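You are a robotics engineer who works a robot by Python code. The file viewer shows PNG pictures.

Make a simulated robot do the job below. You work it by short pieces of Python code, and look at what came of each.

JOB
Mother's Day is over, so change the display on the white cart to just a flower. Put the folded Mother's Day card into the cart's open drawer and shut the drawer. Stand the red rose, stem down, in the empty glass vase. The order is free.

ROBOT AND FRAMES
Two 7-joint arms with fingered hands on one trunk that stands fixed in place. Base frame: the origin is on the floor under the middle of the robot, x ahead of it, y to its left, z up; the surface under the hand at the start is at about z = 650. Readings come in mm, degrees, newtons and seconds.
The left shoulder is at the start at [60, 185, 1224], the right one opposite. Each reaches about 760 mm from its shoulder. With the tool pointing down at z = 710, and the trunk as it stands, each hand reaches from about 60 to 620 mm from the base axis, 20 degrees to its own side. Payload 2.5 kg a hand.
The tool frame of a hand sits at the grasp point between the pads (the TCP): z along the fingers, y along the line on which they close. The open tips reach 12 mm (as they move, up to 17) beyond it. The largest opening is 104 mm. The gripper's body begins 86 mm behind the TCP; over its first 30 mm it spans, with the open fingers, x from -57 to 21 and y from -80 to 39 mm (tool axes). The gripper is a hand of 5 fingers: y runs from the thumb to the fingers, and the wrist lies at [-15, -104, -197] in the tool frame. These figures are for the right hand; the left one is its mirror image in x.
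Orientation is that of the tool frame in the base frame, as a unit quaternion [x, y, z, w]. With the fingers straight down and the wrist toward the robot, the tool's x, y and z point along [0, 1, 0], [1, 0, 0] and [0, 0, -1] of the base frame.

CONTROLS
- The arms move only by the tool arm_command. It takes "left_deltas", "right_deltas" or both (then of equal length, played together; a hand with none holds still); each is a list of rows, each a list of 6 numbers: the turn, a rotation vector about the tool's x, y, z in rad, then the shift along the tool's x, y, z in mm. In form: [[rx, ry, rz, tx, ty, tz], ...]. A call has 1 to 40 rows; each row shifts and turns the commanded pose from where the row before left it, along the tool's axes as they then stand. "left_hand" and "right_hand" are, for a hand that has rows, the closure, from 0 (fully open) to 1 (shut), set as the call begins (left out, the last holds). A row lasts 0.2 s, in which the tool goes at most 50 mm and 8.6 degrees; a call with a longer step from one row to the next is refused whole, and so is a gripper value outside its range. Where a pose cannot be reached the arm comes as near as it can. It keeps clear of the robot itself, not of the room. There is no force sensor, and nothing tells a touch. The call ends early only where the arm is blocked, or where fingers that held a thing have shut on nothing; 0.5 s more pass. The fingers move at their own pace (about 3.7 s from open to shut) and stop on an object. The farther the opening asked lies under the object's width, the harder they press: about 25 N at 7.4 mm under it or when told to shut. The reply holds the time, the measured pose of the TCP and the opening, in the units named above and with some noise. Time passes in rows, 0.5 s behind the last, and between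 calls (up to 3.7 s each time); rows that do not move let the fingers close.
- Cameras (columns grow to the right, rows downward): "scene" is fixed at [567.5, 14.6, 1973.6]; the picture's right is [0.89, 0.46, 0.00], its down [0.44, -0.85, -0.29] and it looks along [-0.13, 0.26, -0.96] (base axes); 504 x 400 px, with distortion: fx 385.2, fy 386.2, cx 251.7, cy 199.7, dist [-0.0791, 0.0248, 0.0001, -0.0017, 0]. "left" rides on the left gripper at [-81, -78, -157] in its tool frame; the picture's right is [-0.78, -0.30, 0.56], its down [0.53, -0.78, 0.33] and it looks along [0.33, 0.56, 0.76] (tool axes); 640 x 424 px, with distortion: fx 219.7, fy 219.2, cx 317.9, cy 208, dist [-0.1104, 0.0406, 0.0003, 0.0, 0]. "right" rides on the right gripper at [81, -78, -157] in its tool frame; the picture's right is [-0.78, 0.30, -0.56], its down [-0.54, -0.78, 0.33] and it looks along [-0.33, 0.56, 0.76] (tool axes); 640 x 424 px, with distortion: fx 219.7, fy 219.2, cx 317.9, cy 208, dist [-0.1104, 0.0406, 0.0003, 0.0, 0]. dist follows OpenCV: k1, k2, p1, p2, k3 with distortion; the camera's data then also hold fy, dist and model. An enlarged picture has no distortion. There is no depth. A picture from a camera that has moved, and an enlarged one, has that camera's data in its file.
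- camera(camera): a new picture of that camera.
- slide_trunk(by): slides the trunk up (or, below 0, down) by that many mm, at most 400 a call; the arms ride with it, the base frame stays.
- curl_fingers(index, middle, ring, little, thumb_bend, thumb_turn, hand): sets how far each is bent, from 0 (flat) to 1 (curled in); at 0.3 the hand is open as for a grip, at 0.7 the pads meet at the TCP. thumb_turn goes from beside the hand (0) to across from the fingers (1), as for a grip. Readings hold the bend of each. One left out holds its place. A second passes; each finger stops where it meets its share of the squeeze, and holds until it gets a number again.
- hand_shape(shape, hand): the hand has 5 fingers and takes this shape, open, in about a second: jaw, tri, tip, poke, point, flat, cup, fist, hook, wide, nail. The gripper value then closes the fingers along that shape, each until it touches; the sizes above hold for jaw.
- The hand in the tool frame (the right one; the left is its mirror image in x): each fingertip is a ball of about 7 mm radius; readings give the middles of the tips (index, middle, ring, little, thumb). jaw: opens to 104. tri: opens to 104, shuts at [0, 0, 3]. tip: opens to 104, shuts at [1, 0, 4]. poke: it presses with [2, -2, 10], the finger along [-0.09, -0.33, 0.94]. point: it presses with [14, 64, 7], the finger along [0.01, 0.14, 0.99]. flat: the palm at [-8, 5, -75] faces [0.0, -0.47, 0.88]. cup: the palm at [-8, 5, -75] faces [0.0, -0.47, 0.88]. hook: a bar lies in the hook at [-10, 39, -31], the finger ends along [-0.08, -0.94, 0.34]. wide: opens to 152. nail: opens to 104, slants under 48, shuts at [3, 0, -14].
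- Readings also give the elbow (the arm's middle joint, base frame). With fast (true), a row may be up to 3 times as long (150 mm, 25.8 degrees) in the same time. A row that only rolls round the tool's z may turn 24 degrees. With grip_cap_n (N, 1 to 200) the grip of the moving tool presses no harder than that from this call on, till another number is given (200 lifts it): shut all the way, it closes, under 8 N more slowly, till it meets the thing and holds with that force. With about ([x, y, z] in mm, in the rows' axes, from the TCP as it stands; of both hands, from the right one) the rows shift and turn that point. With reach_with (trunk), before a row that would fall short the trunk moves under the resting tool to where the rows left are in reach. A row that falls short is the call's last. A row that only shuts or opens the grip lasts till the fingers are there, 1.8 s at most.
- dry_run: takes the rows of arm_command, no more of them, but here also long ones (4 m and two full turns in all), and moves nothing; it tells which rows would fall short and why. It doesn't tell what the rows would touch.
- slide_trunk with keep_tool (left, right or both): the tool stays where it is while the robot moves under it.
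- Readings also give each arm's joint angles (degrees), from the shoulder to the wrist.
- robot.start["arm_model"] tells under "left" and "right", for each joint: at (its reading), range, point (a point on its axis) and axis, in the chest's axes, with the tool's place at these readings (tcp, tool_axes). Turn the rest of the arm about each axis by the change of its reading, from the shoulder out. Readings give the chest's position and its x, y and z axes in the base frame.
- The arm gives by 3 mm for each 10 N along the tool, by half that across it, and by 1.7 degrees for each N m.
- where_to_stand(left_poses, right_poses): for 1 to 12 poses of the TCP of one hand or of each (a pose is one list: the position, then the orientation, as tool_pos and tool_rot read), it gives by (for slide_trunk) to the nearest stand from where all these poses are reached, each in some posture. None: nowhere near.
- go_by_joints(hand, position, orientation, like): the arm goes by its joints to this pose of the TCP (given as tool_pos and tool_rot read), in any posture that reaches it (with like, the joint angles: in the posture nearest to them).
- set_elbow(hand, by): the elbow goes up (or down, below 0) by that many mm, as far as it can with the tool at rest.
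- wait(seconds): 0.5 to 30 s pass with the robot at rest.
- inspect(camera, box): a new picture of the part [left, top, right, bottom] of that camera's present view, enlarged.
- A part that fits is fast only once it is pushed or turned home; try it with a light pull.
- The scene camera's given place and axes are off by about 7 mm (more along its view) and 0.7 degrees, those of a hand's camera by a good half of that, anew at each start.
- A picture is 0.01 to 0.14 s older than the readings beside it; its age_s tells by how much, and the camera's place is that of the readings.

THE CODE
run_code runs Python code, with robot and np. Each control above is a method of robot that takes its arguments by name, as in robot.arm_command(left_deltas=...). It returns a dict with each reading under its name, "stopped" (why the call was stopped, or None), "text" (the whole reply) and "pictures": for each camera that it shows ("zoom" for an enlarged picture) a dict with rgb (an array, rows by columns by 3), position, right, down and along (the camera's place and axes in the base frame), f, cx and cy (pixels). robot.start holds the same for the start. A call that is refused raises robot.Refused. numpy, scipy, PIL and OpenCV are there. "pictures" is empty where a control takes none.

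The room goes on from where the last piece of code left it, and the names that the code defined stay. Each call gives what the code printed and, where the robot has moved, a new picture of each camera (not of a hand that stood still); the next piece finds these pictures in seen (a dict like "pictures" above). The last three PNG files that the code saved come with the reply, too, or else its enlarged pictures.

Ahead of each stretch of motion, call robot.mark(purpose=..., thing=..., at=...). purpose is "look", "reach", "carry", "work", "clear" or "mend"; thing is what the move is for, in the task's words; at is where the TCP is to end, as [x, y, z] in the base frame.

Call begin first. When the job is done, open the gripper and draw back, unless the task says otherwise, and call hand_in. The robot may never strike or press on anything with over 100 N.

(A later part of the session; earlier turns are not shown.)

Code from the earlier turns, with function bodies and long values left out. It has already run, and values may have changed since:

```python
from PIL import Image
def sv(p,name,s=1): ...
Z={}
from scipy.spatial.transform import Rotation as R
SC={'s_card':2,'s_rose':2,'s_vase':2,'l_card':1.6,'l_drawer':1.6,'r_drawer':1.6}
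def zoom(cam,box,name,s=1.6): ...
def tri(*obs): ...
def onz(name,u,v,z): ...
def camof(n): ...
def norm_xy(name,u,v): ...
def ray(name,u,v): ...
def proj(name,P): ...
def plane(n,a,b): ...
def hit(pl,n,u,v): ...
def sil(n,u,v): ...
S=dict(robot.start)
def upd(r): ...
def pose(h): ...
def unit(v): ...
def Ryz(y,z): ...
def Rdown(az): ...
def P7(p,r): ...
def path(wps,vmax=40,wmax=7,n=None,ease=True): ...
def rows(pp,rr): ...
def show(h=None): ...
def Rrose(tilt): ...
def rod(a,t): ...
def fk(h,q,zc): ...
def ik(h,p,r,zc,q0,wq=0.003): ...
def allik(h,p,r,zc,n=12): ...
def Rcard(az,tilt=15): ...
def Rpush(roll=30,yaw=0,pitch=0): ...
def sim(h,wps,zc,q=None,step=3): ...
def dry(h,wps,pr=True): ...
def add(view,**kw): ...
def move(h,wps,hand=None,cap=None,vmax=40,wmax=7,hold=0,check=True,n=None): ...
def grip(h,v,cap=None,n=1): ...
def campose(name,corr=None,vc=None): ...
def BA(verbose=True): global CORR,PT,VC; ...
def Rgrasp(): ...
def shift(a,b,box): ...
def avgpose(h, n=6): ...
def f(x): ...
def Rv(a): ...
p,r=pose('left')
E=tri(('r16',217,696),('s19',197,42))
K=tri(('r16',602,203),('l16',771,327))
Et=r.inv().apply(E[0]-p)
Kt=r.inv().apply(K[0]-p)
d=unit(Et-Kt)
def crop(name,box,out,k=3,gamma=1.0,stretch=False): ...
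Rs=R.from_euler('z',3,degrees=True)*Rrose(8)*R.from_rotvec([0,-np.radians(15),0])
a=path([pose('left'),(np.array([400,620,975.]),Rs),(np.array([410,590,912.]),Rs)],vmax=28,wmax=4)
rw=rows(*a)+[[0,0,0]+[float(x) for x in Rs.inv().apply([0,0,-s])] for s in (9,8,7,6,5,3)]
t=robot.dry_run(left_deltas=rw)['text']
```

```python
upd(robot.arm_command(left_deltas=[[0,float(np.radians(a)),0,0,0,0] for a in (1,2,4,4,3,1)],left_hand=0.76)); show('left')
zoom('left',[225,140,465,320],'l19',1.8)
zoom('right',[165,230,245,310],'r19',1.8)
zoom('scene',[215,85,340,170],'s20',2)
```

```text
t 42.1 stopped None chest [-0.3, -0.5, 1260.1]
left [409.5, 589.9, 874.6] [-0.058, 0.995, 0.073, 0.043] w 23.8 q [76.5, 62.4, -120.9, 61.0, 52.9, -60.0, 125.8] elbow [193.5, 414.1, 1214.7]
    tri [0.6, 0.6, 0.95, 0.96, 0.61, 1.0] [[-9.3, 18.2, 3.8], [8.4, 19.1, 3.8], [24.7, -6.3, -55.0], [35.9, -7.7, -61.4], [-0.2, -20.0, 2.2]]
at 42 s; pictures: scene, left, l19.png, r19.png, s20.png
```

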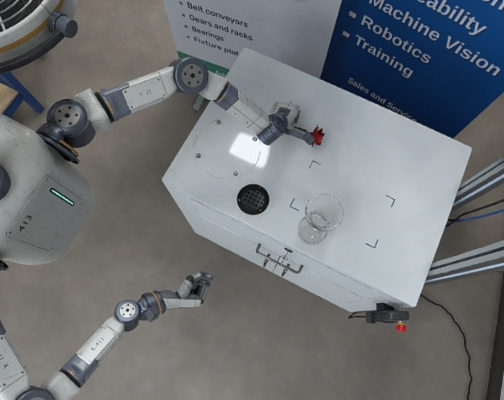

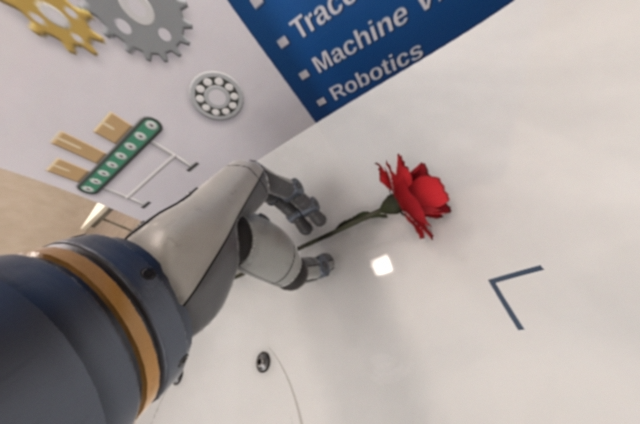

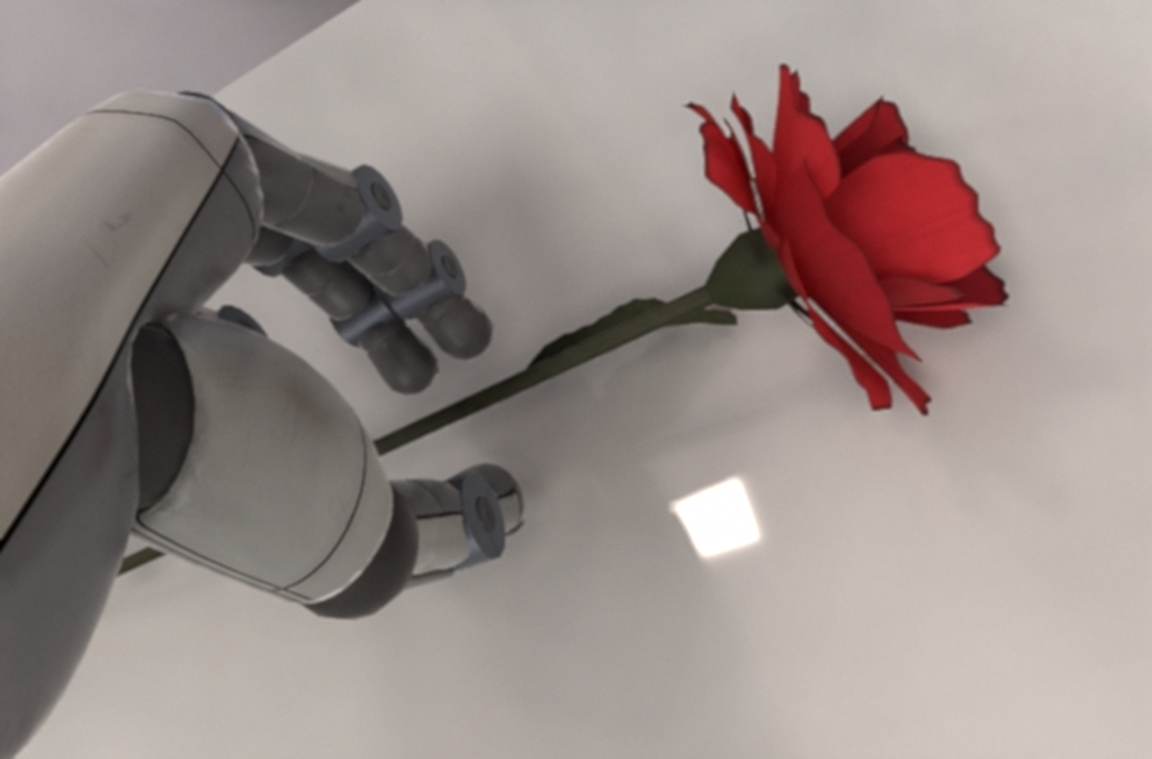

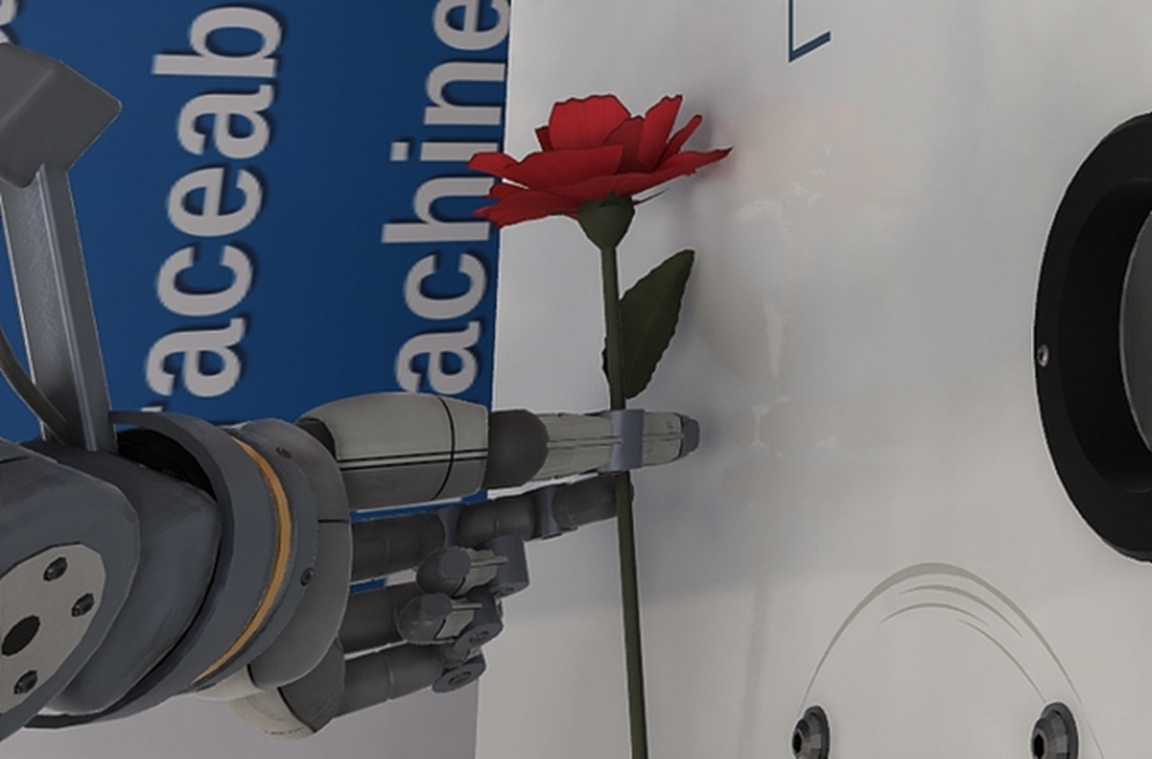

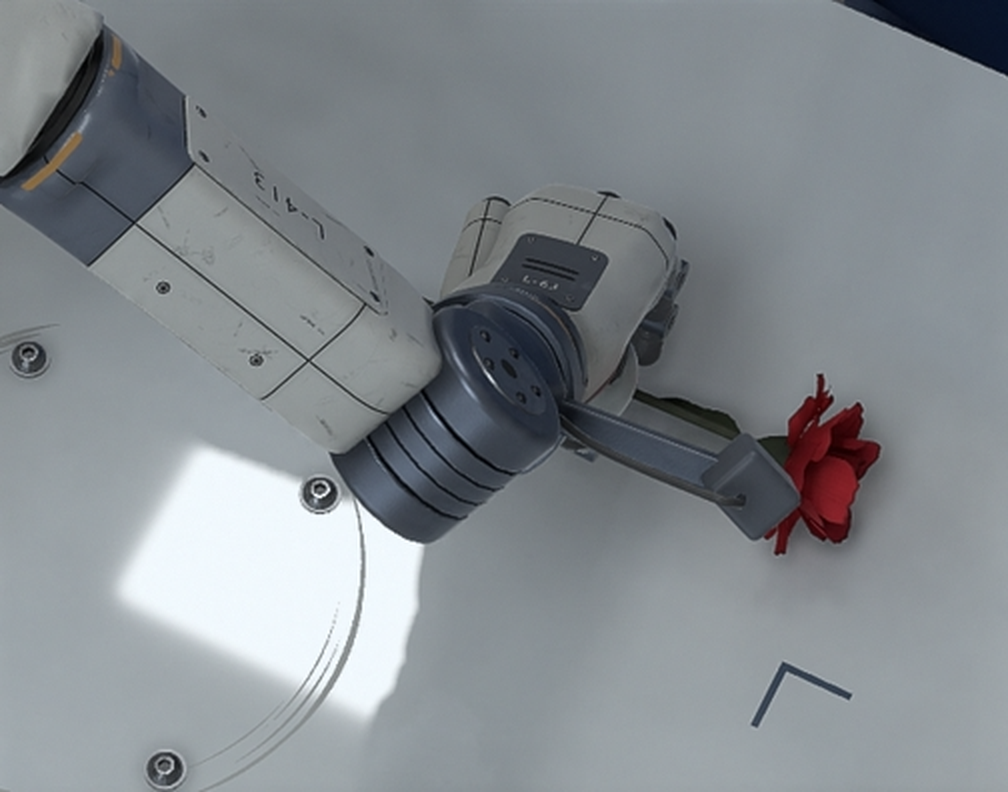

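```python
crop('r19',(530,380,730,560),'c1.png',5,0.6)
crop('l19',(340,270,600,550),'c2.png',3.5,0.6)
p,r=pose('left'); T=lambda P: r.inv().apply(P-p)
pS=plane('r19',(608,250),(640,755))
for uv in [(708,295),(500,391),(380,446),(135,561)]: P=hit(pS,'l19',*uv); print(uv,P,T(P))
for nm,a,b in [('mid',(409,364),(607,494)),('thumb',(491,496),(668,438))]:
    P,e=tri(('l19',*a),('r19',*b)); print(nm,T(P),e)
for t in S['left_fingertips']: print(proj('r19',p+r.apply(t)),proj('l19',p+r.apply(t)))
print(proj('r19',p+r.apply([0,0,10]))-proj('r19',p),proj('r19',p+r.apply([0,10,0]))-proj('r19',p))
```

```text
(708, 295) [473.8 587.1 883.1] [-64.1  -9.4  -3.8]
(500, 391) [425.5 588.6 878.3] [-16.   -2.7  -2.7]
(380, 446) [391.6 589.7 875. ] [17.7  2.  -1.8]
(135, 561) [303.5 591.6 866.6] [105.5  13.4  -0. ]
mid [ 6.6 19.6  2.9] [0.3 0.3]
thumb [ -1.9 -19.5   3.1] [0.8 0.8]
[607.5 440. ] [462.8 335.9]
[612.2 498.1] [405.1 370.2]
[452.2 577.5] [180.1 451.9]
[432.9 623.9] [111.1 481.7]
[668.3 441.5] [479.5 501. ]
[32.1 -5.5] [-16.3   7.5]
at 42 s; pictures: c1.png, c2.png
```

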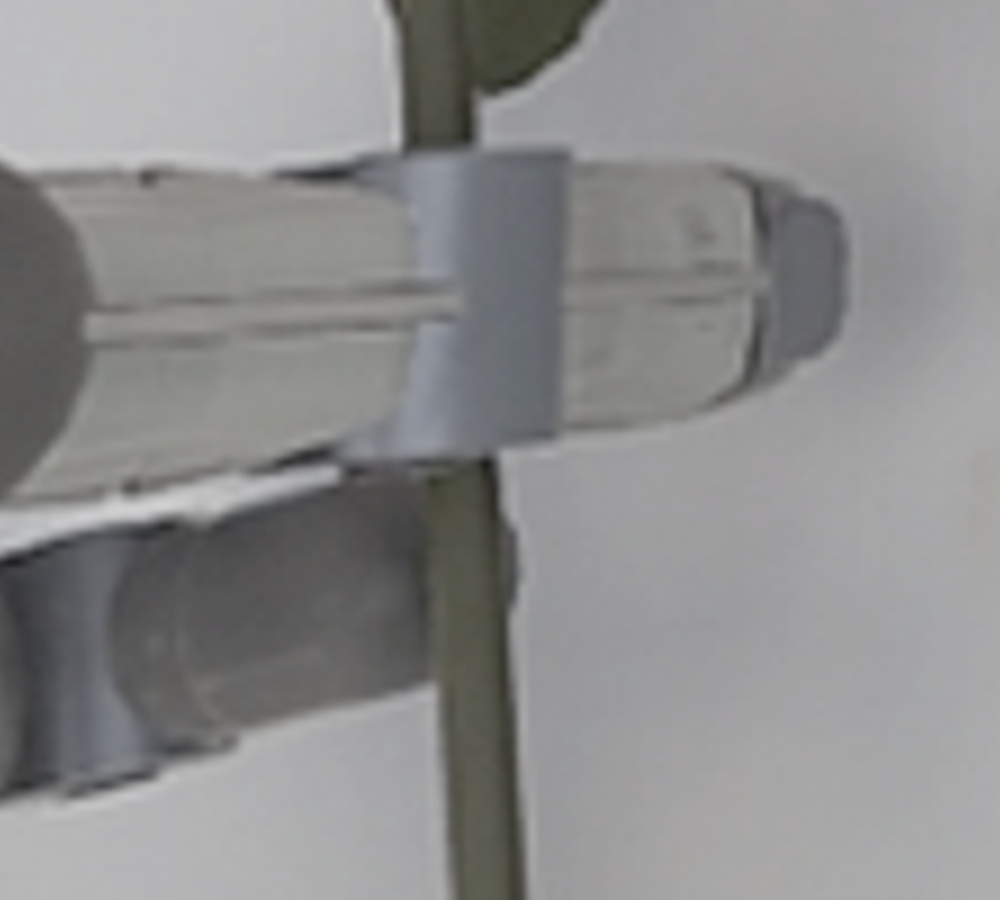

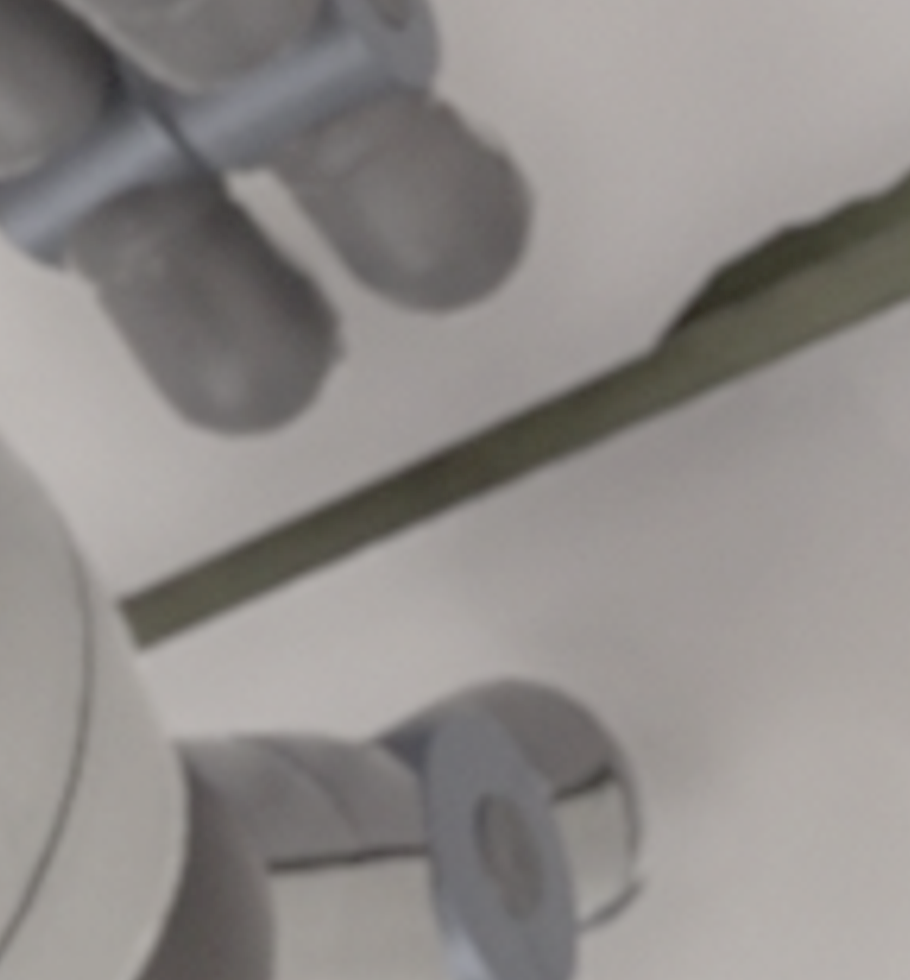

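```python
upd(robot.arm_command(left_deltas=[[0,float(np.radians(-.5)),float(np.radians(3.3)),-0.5,-0.2,-3.0]]*2,left_hand=0.87)); show('left')
zoom('left',[265,180,415,290],'l20',1.8)
zoom('right',[180,245,235,300],'r20',1.8)
```

```text
t 42.9 stopped None chest [-0.4, -0.5, 1260.1]
left [410.3, 590.2, 880.5] [-0.003, 0.996, 0.075, 0.043] w 13.0 q [78.0, 65.9, -121.5, 66.1, 47.8, -57.5, 124.0] elbow [181.5, 426.7, 1225.9]
    tri [0.64, 0.64, 0.95, 0.96, 0.65, 1.0] [[-8.5, 13.9, 3.9], [9.1, 13.8, 4.5], [24.7, -6.3, -55.0], [35.9, -7.7, -61.4], [-0.1, -14.3, 2.5]]
at 43 s; pictures: scene, left, l20.png, r20.png
```

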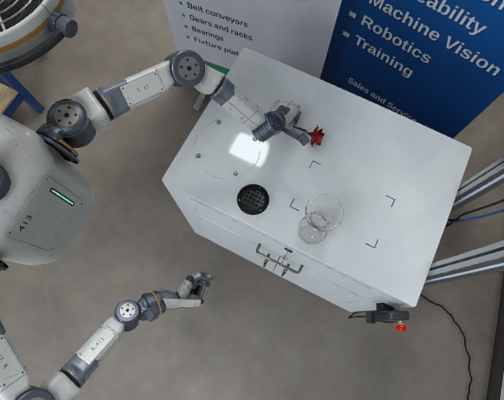

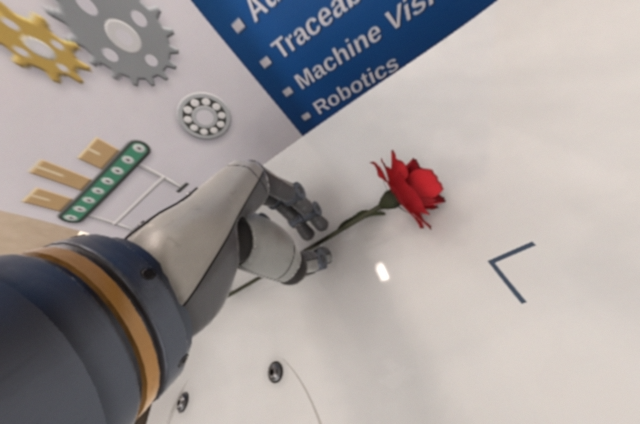

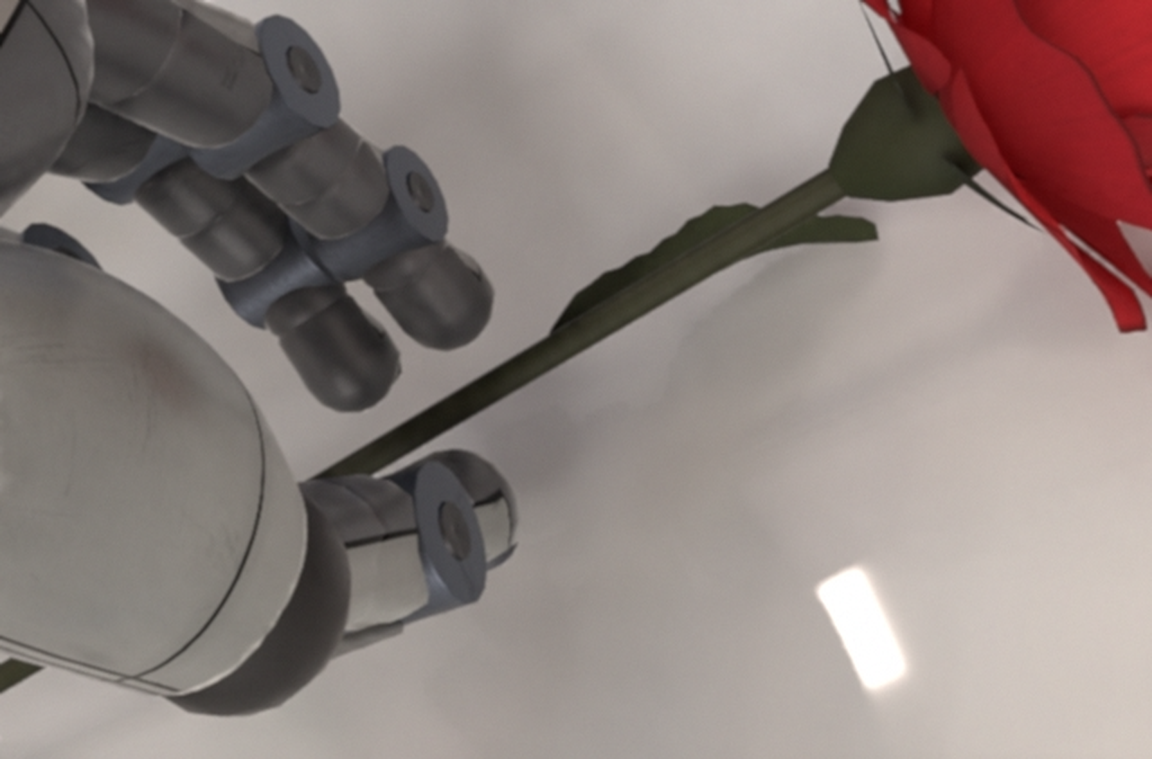

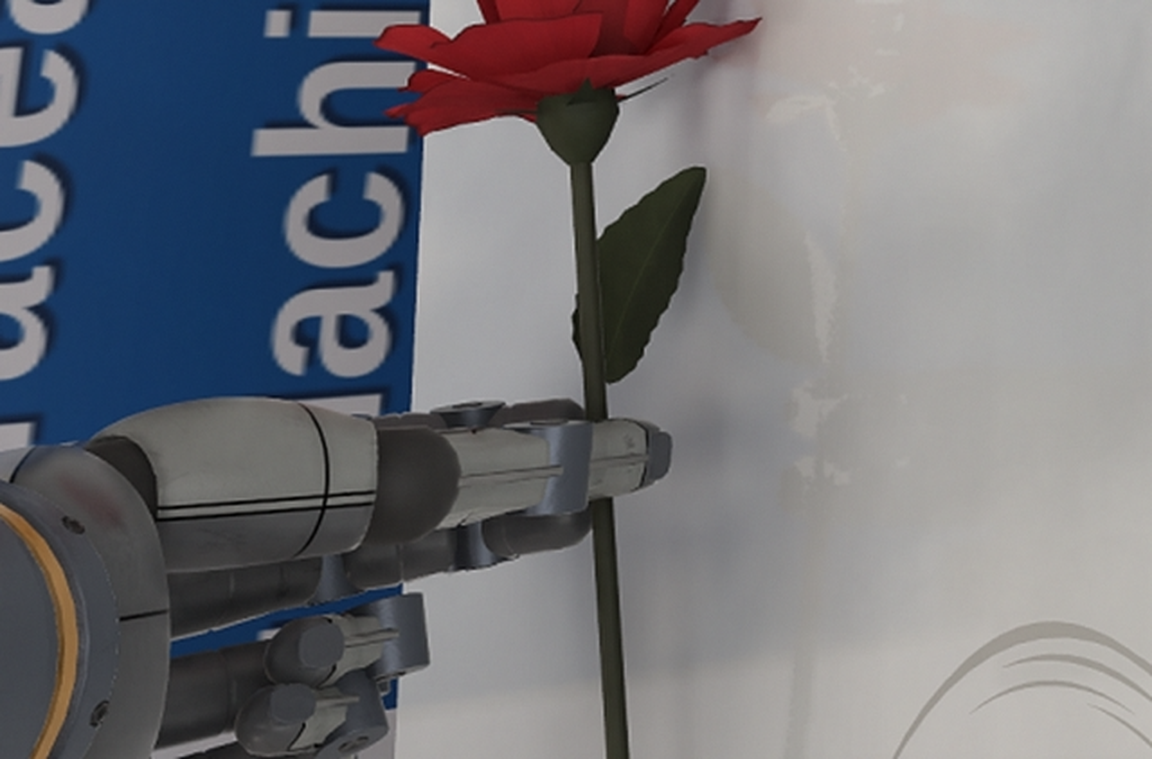

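```python
p,r=pose('left'); T=lambda P: r.inv().apply(P-p)
pS=plane('r20',(581,167),(618,755))
for uv in [(835,185),(500,382),(380,454),(10,675)]: P=hit(pS,'l20',*uv); print(uv,P,T(P))
for nm,a,b in [('idx',(444,301),(560,433)),('mid',(352,365),(563,515)),('thumb',(463,503),(625,459))]:
    P,e=tri(('l20',*a),('r20',*b)); print(nm,T(P),e)
for t in S['left_fingertips']: print(proj('r20',p+r.apply(t)),proj('l20',p+r.apply(t)))
print(proj('r20',p+r.apply([0,0,10]))-proj('r20',p),proj('r20',p+r.apply([0,10,0]))-proj('r20',p))
crop('r20',(480,370,700,580),'c1.png',4.5,0.6)
```

```text
(835, 185) [473.4 588.9 882.2] [-63.   -1.8   3.5]
(500, 382) [423.5 590.7 877.2] [-12.8  -0.2   4.4]
(380, 454) [402.9 591.2 875.2] [7.8 0.2 4.7]
(10, 675) [328.2 593.1 868.1] [82.8  2.   5.7]
idx [-8.7 15.5  4.8] [0.5 0.5]
mid [ 8.1 14.7  4.2] [0.7 0.7]
thumb [ -0.6 -11.6   4.6] [1. 1.]
[561.1 431.6] [439.1 309.5]
[569.2 516. ] [345.  374.2]
[313.1 649.5] [-45.6 479.1]
[282.  719.3] [-163.2  530.2]
[624.9 457.2] [449.8 521.2]
[47.2 -8.4] [-23.9   5.6]
at 43 s; pictures: c1.png
```

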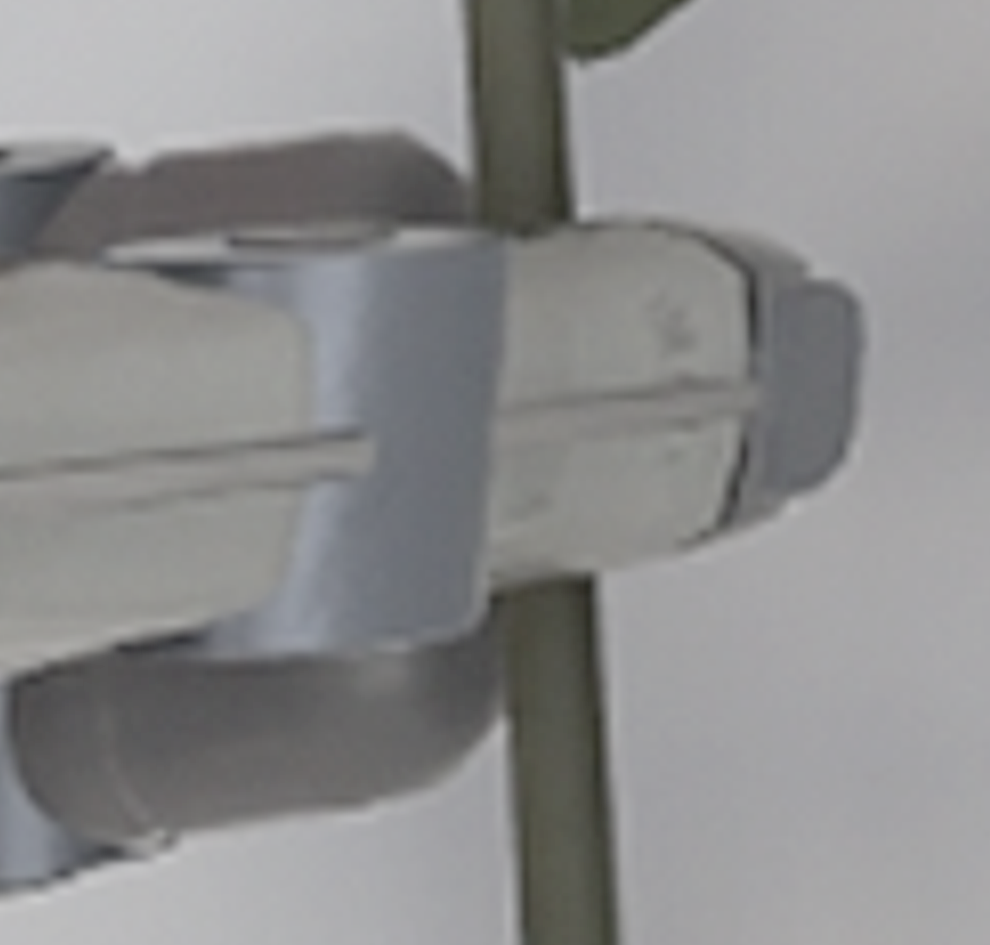

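```python
grip('left',1.0,cap=7,n=4)
zoom('left',[265,180,415,290],'l21',1.8)
zoom('right',[180,245,235,300],'r21',1.8)
```

```text
t 44.4 stopped None chest [-0.5, -0.7, 1260.1]
left [410.6, 590.7, 881.0] [-0.003, 0.996, 0.075, 0.043] w 0.1 q [78.1, 66.0, -121.5, 66.2, 47.8, -57.6, 124.0] elbow [181.5, 426.7, 1225.9]
    tri [0.7, 0.7, 0.99, 1.0, 0.7, 1.0] [[-7.9, 5.1, 3.2], [8.8, 5.8, 3.5], [25.4, -7.7, -60.7], [36.1, -6.8, -67.2], [0.9, -7.2, 3.1]]
at 44 s; pictures: scene, left, l21.png, r21.png
```

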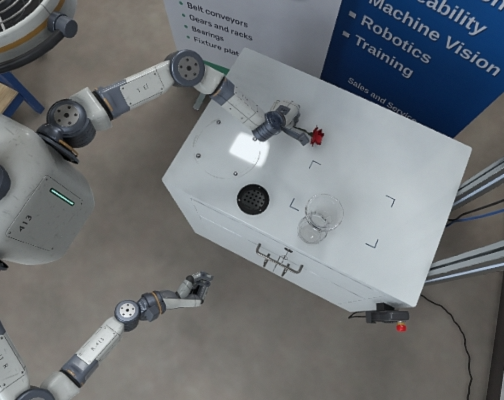

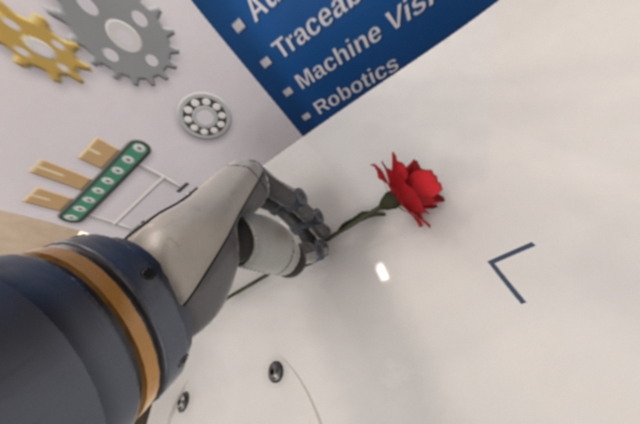

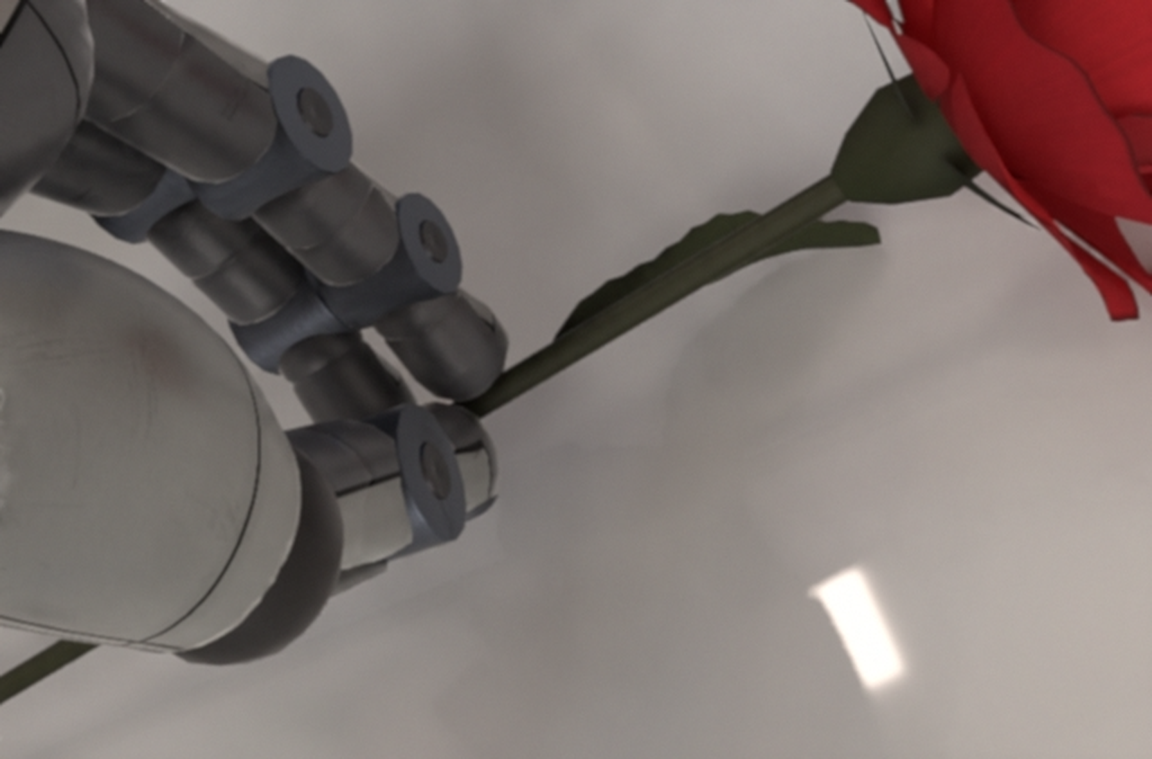

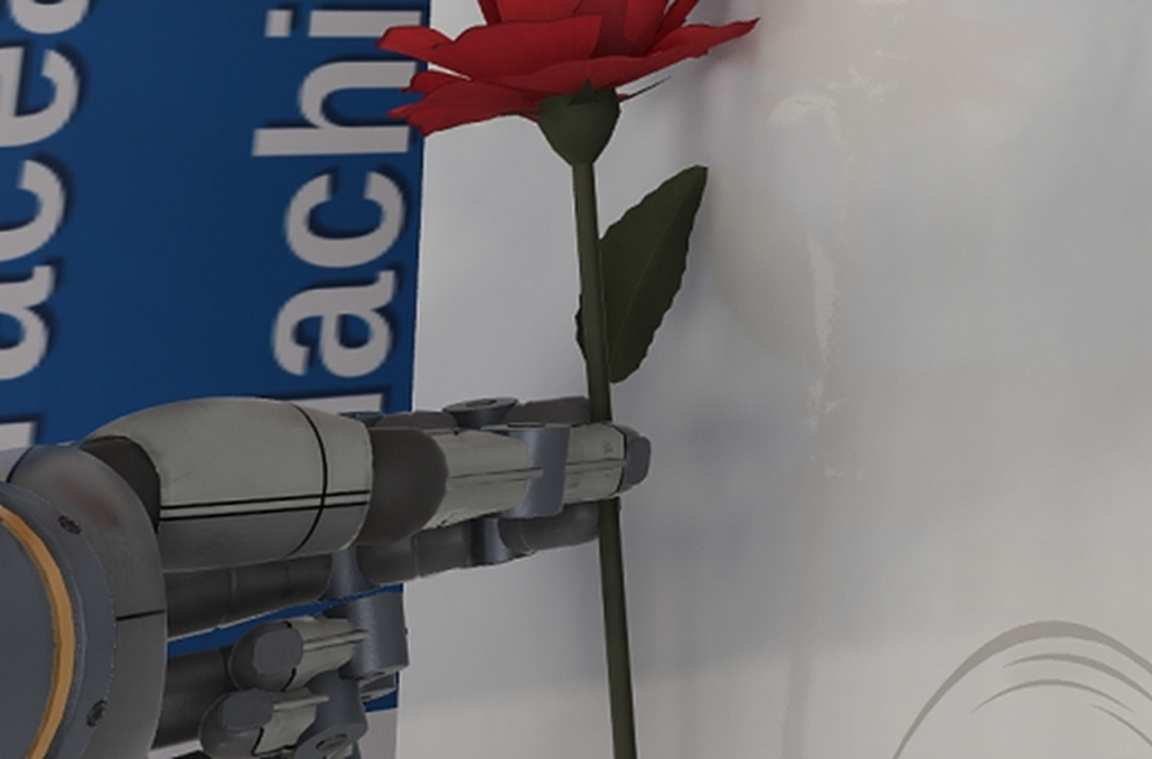

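```python
p,r=pose('left'); T=lambda P: r.inv().apply(P-p)
pS=plane('r21',(583,167),(625,755))
for uv in [(838,189),(500,393),(10,686)]: P=hit(pS,'l21',*uv); print(uv,P,T(P))
for nm,a,b in [('idx',(459,352),(578,429)),('thumb',(443,457),(604,462))]:
    P,e=tri(('l21',*a),('r21',*b)); print(nm,T(P),e)
crop('r21',(480,370,700,580),'c1.png',4.5,0.6)
zoom('left',[292,218,352,268],'l22',1.8); crop('l22',(0,0,1152,759),'c2.png',1,0.55)
print(S['text'])
```

```text
(838, 189) [473.4 588.4 882.2] [-62.7  -2.8   3.8]
(500, 393) [423.  589.4 877.1] [-12.   -2.    4.8]
(10, 686) [327.7 591.9 867.1] [83.8  0.1  6.8]
idx [-8.2  6.6  4.5] [0.5 0.5]
thumb [-0.5 -5.6  3.7] [1. 1.]
clock: 44.4
left_tool_pos: [410.6, 590.7, 881.0]
left_tool_rot: [-0.003, 0.996, 0.075, 0.043]
left_width: 0.1
left_shape: tri
left_bend: [0.7, 0.7, 0.99, 1.0, 0.7, 1.0]
left_fingertips: [[-7.9, 5.1, 3.2], [8.8, 5.8, 3.5], [25.4, -7.7, -60.7], [36.1, -6.8, -67.2], [0.9, -7.2, 3.1]]
left_joint angles: [78.1, 66.0, -121.5, 66.2, 47.8, -57.6, 124.0]
left_elbow: [181.5, 426.7, 1225.9]
right_tool_pos: [401.4, 72.5, 956.6]
right_tool_rot: [0.664, 0.383, 0.32, -0.557]
right_width: 0.0
right_shape: fist
right_bend: [1.0, 1.0, 1.0, 1.0, 0.86, 0.85]
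right_fingertips: [[6.4, -5.7, -59.3], [-9.7, -7.5, -58.2], [-24.5, -10.0, -63.7], [-37.3, -9.9, -66.3], [18.4, 17.0, -18.9]]
right_joint angles: [67.9, 37.2, -116.2, 108.6, -32.8, -26.5, -147.7]
right_elbow: [264.6, -334.5, 1166.3]
left joints allow a turn about the tool's z of: [110.0, -40.0]
trunk travel left (down, up): [-654.0, 286.0]
chest position: [-0.5, -0.7, 1260.1]
chest axes: [[1.0, 0.0, 0.0001], [0.0, 1.0, 0.0002], [-0.0001, -0.0002, 1.0]]
at 44 s; pictures: c1.png, l22.png, c2.png
```

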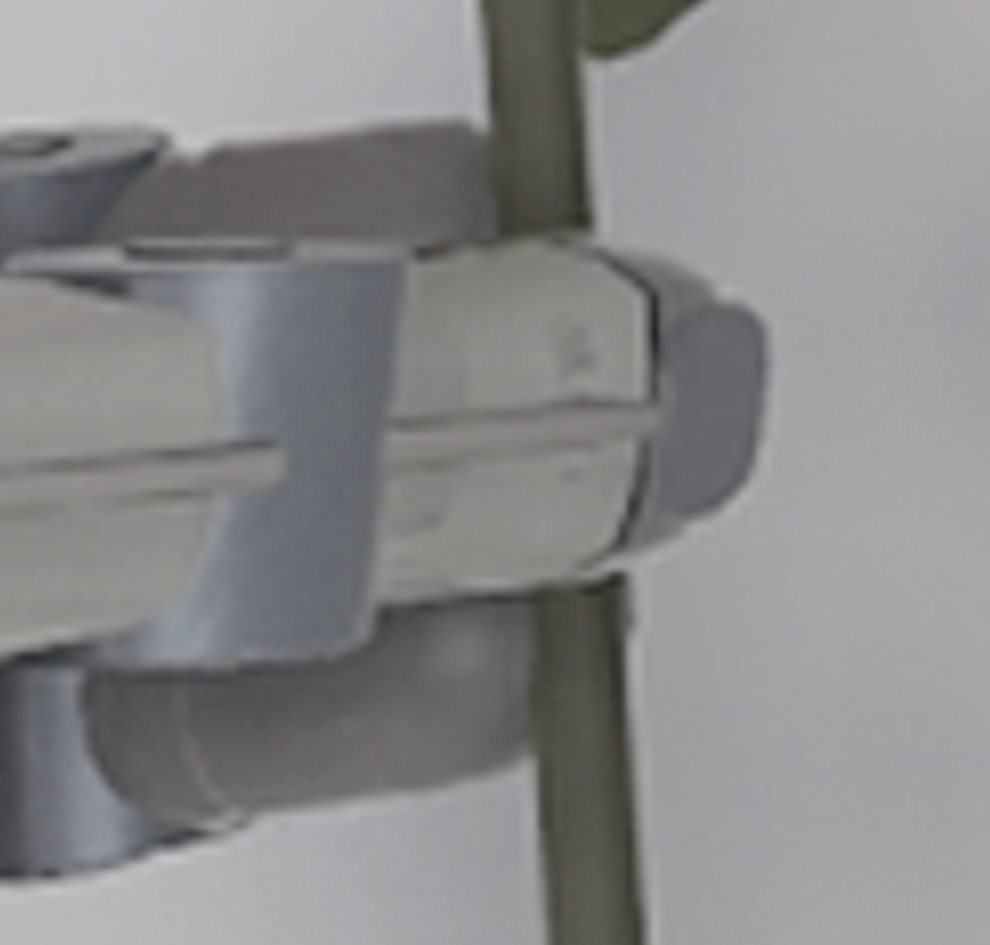

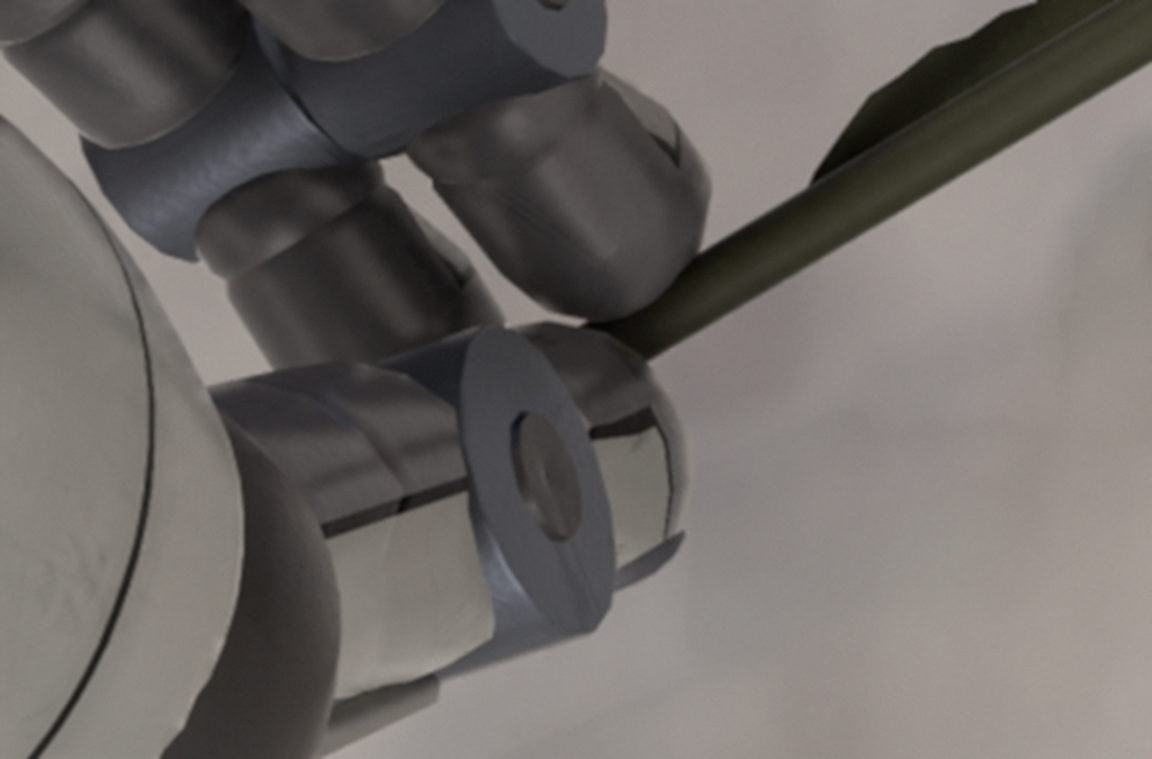

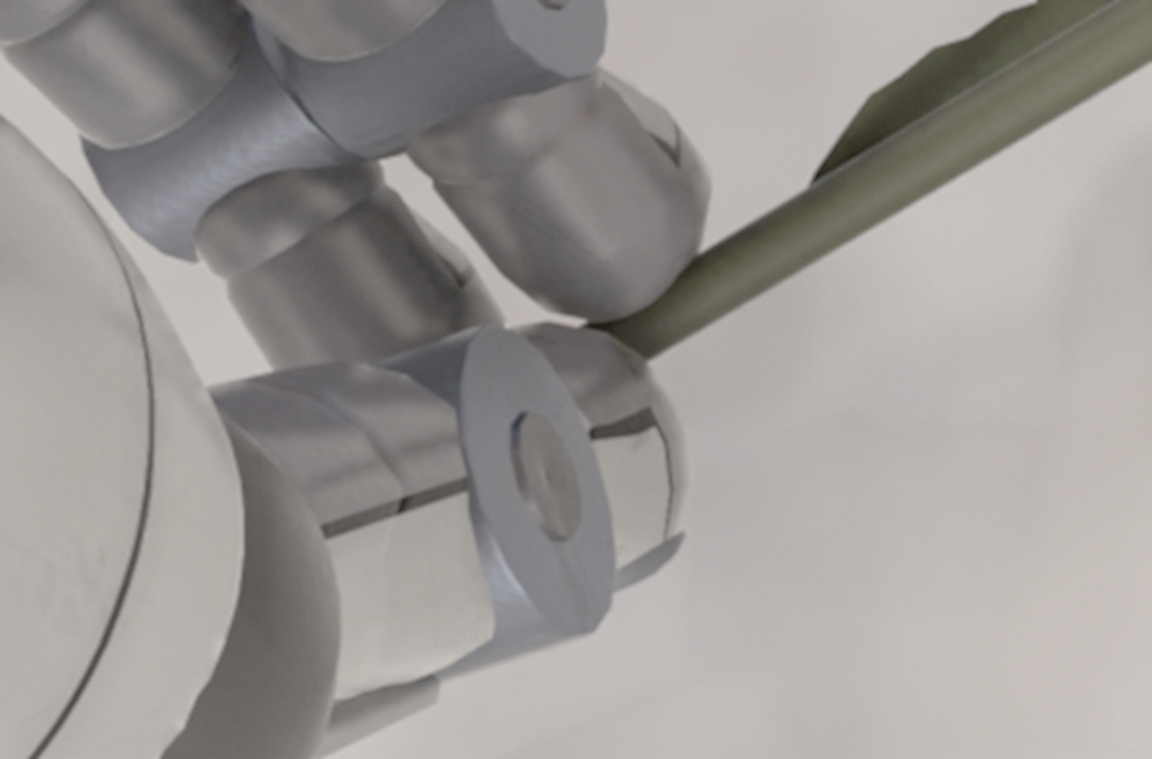

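```python
robot.mark(purpose='carry',thing='red rose',at=[609,310,1120])
p,r=pose('left')
upd(robot.arm_command(left_deltas=[[0,0,0]+[float(x) for x in r.inv().apply([0,0,s])] for s in (4,8,8,8)])); show('left')
zoom('left',[265,180,415,290],'l23',1.8)
zoom('right',[170,245,225,300],'r23',1.8)
```

```text
t 45.7 stopped None chest [-0.4, -0.5, 1260.1]
left [410.0, 590.5, 908.7] [-0.003, 0.996, 0.074, 0.043] w 0.1 q [82.3, 69.7, -119.9, 70.9, 47.0, -61.8, 120.7] elbow [166.4, 433.2, 1232.8]
    tri [0.7, 0.71, 1.0, 1.0, 0.71, 1.0] [[-8.6, 5.2, 4.5], [8.5, 3.5, 3.3], [24.3, -3.8, -64.5], [37.3, -5.0, -69.6], [-0.5, -4.1, 2.0]]
at 46 s; pictures: scene, left, l23.png, r23.png
```

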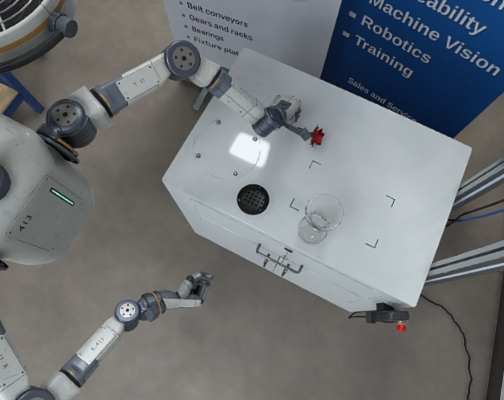

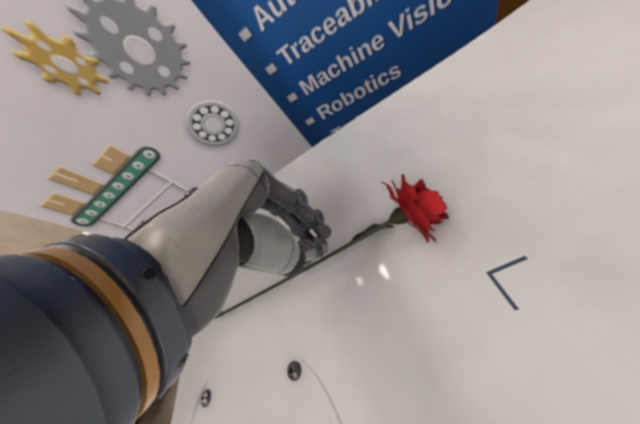

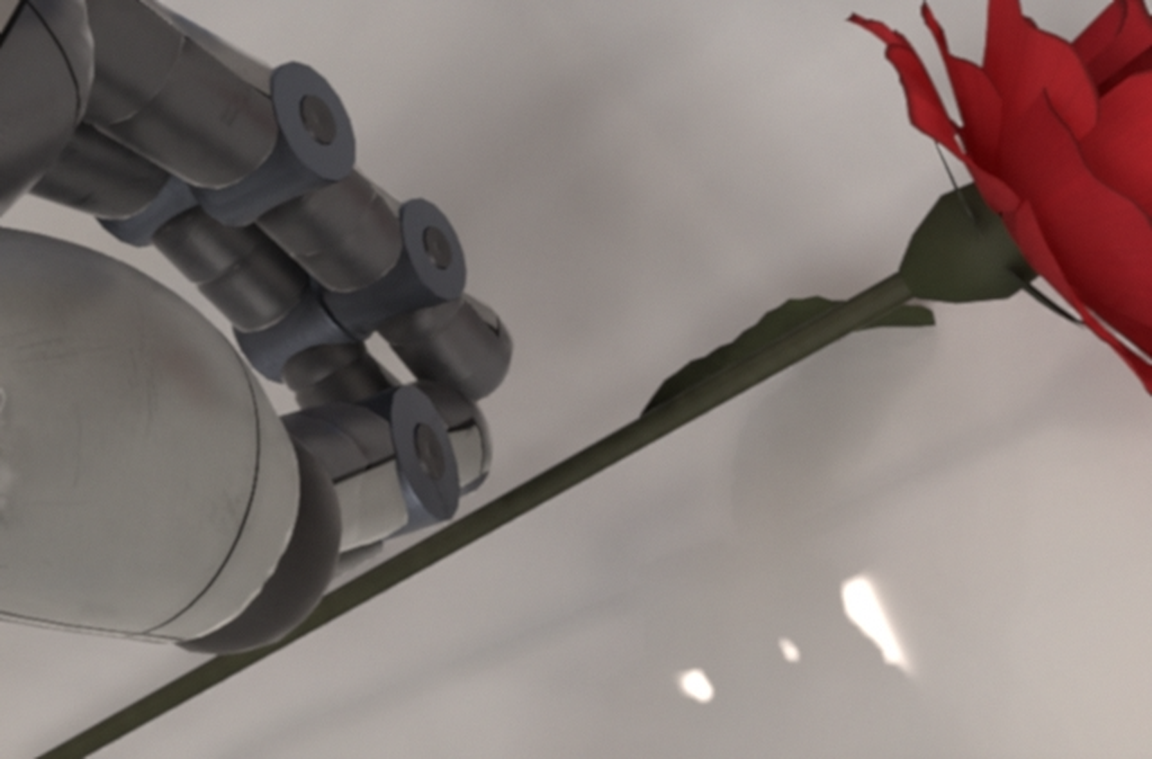

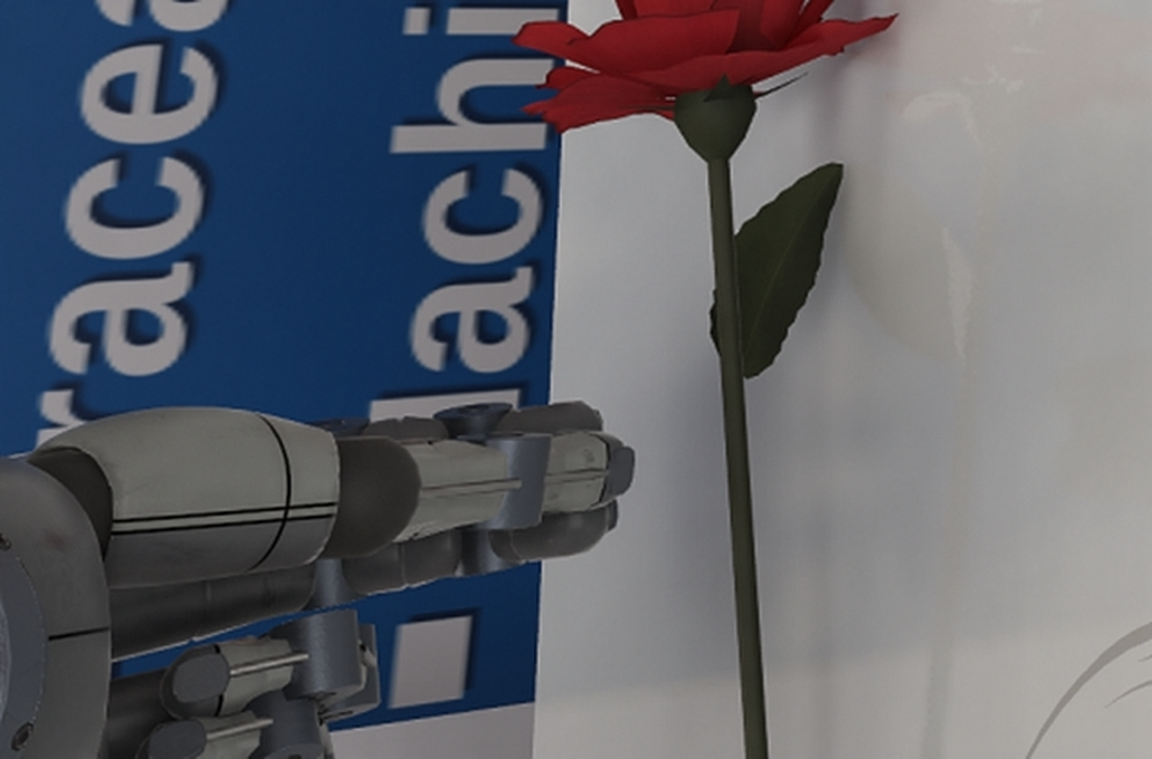

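```python
robot.mark(purpose='mend',thing='red rose',at=[418,590,868])
upd(robot.hand_shape(shape='nail',hand='left')); show('left')
grip('left',0.87,cap=200)
zoom('left',[255,180,375,290],'l24',1.8)
zoom('right',[165,255,215,305],'r24',1.8)
```

```text
t 46.6 stopped None chest [-0.4, -0.5, 1260.1]
left [410.0, 590.4, 908.2] [-0.004, 0.996, 0.074, 0.043] w 91.1 q [82.2, 69.7, -119.9, 70.9, 47.0, -61.7, 120.8] elbow [170.0, 434.6, 1233.0]
    nail [0.32, 0.92, 0.97, 0.98, 0.34, 0.98] [[-1.1, 56.9, 2.7], [9.8, -4.9, -43.8], [24.9, -7.6, -58.0], [36.4, -9.3, -63.9], [0.1, -55.8, 4.0]]
t 48.9 stopped None chest [-0.4, -0.5, 1260.1]
left [410.0, 590.4, 908.2] [-0.003, 0.996, 0.074, 0.043] w 14.1 q [82.2, 69.7, -119.9, 70.9, 47.0, -61.7, 120.8] elbow [170.0, 434.6, 1233.0]
    nail [0.73, 0.93, 0.95, 0.96, 0.5, 1.0] [[-3.4, 14.4, -13.9], [8.9, -4.5, -46.5], [25.0, -6.9, -54.8], [36.5, -7.8, -61.1], [-2.3, -14.8, -15.5]]
at 49 s; pictures: scene, left, l24.png, r24.png
```

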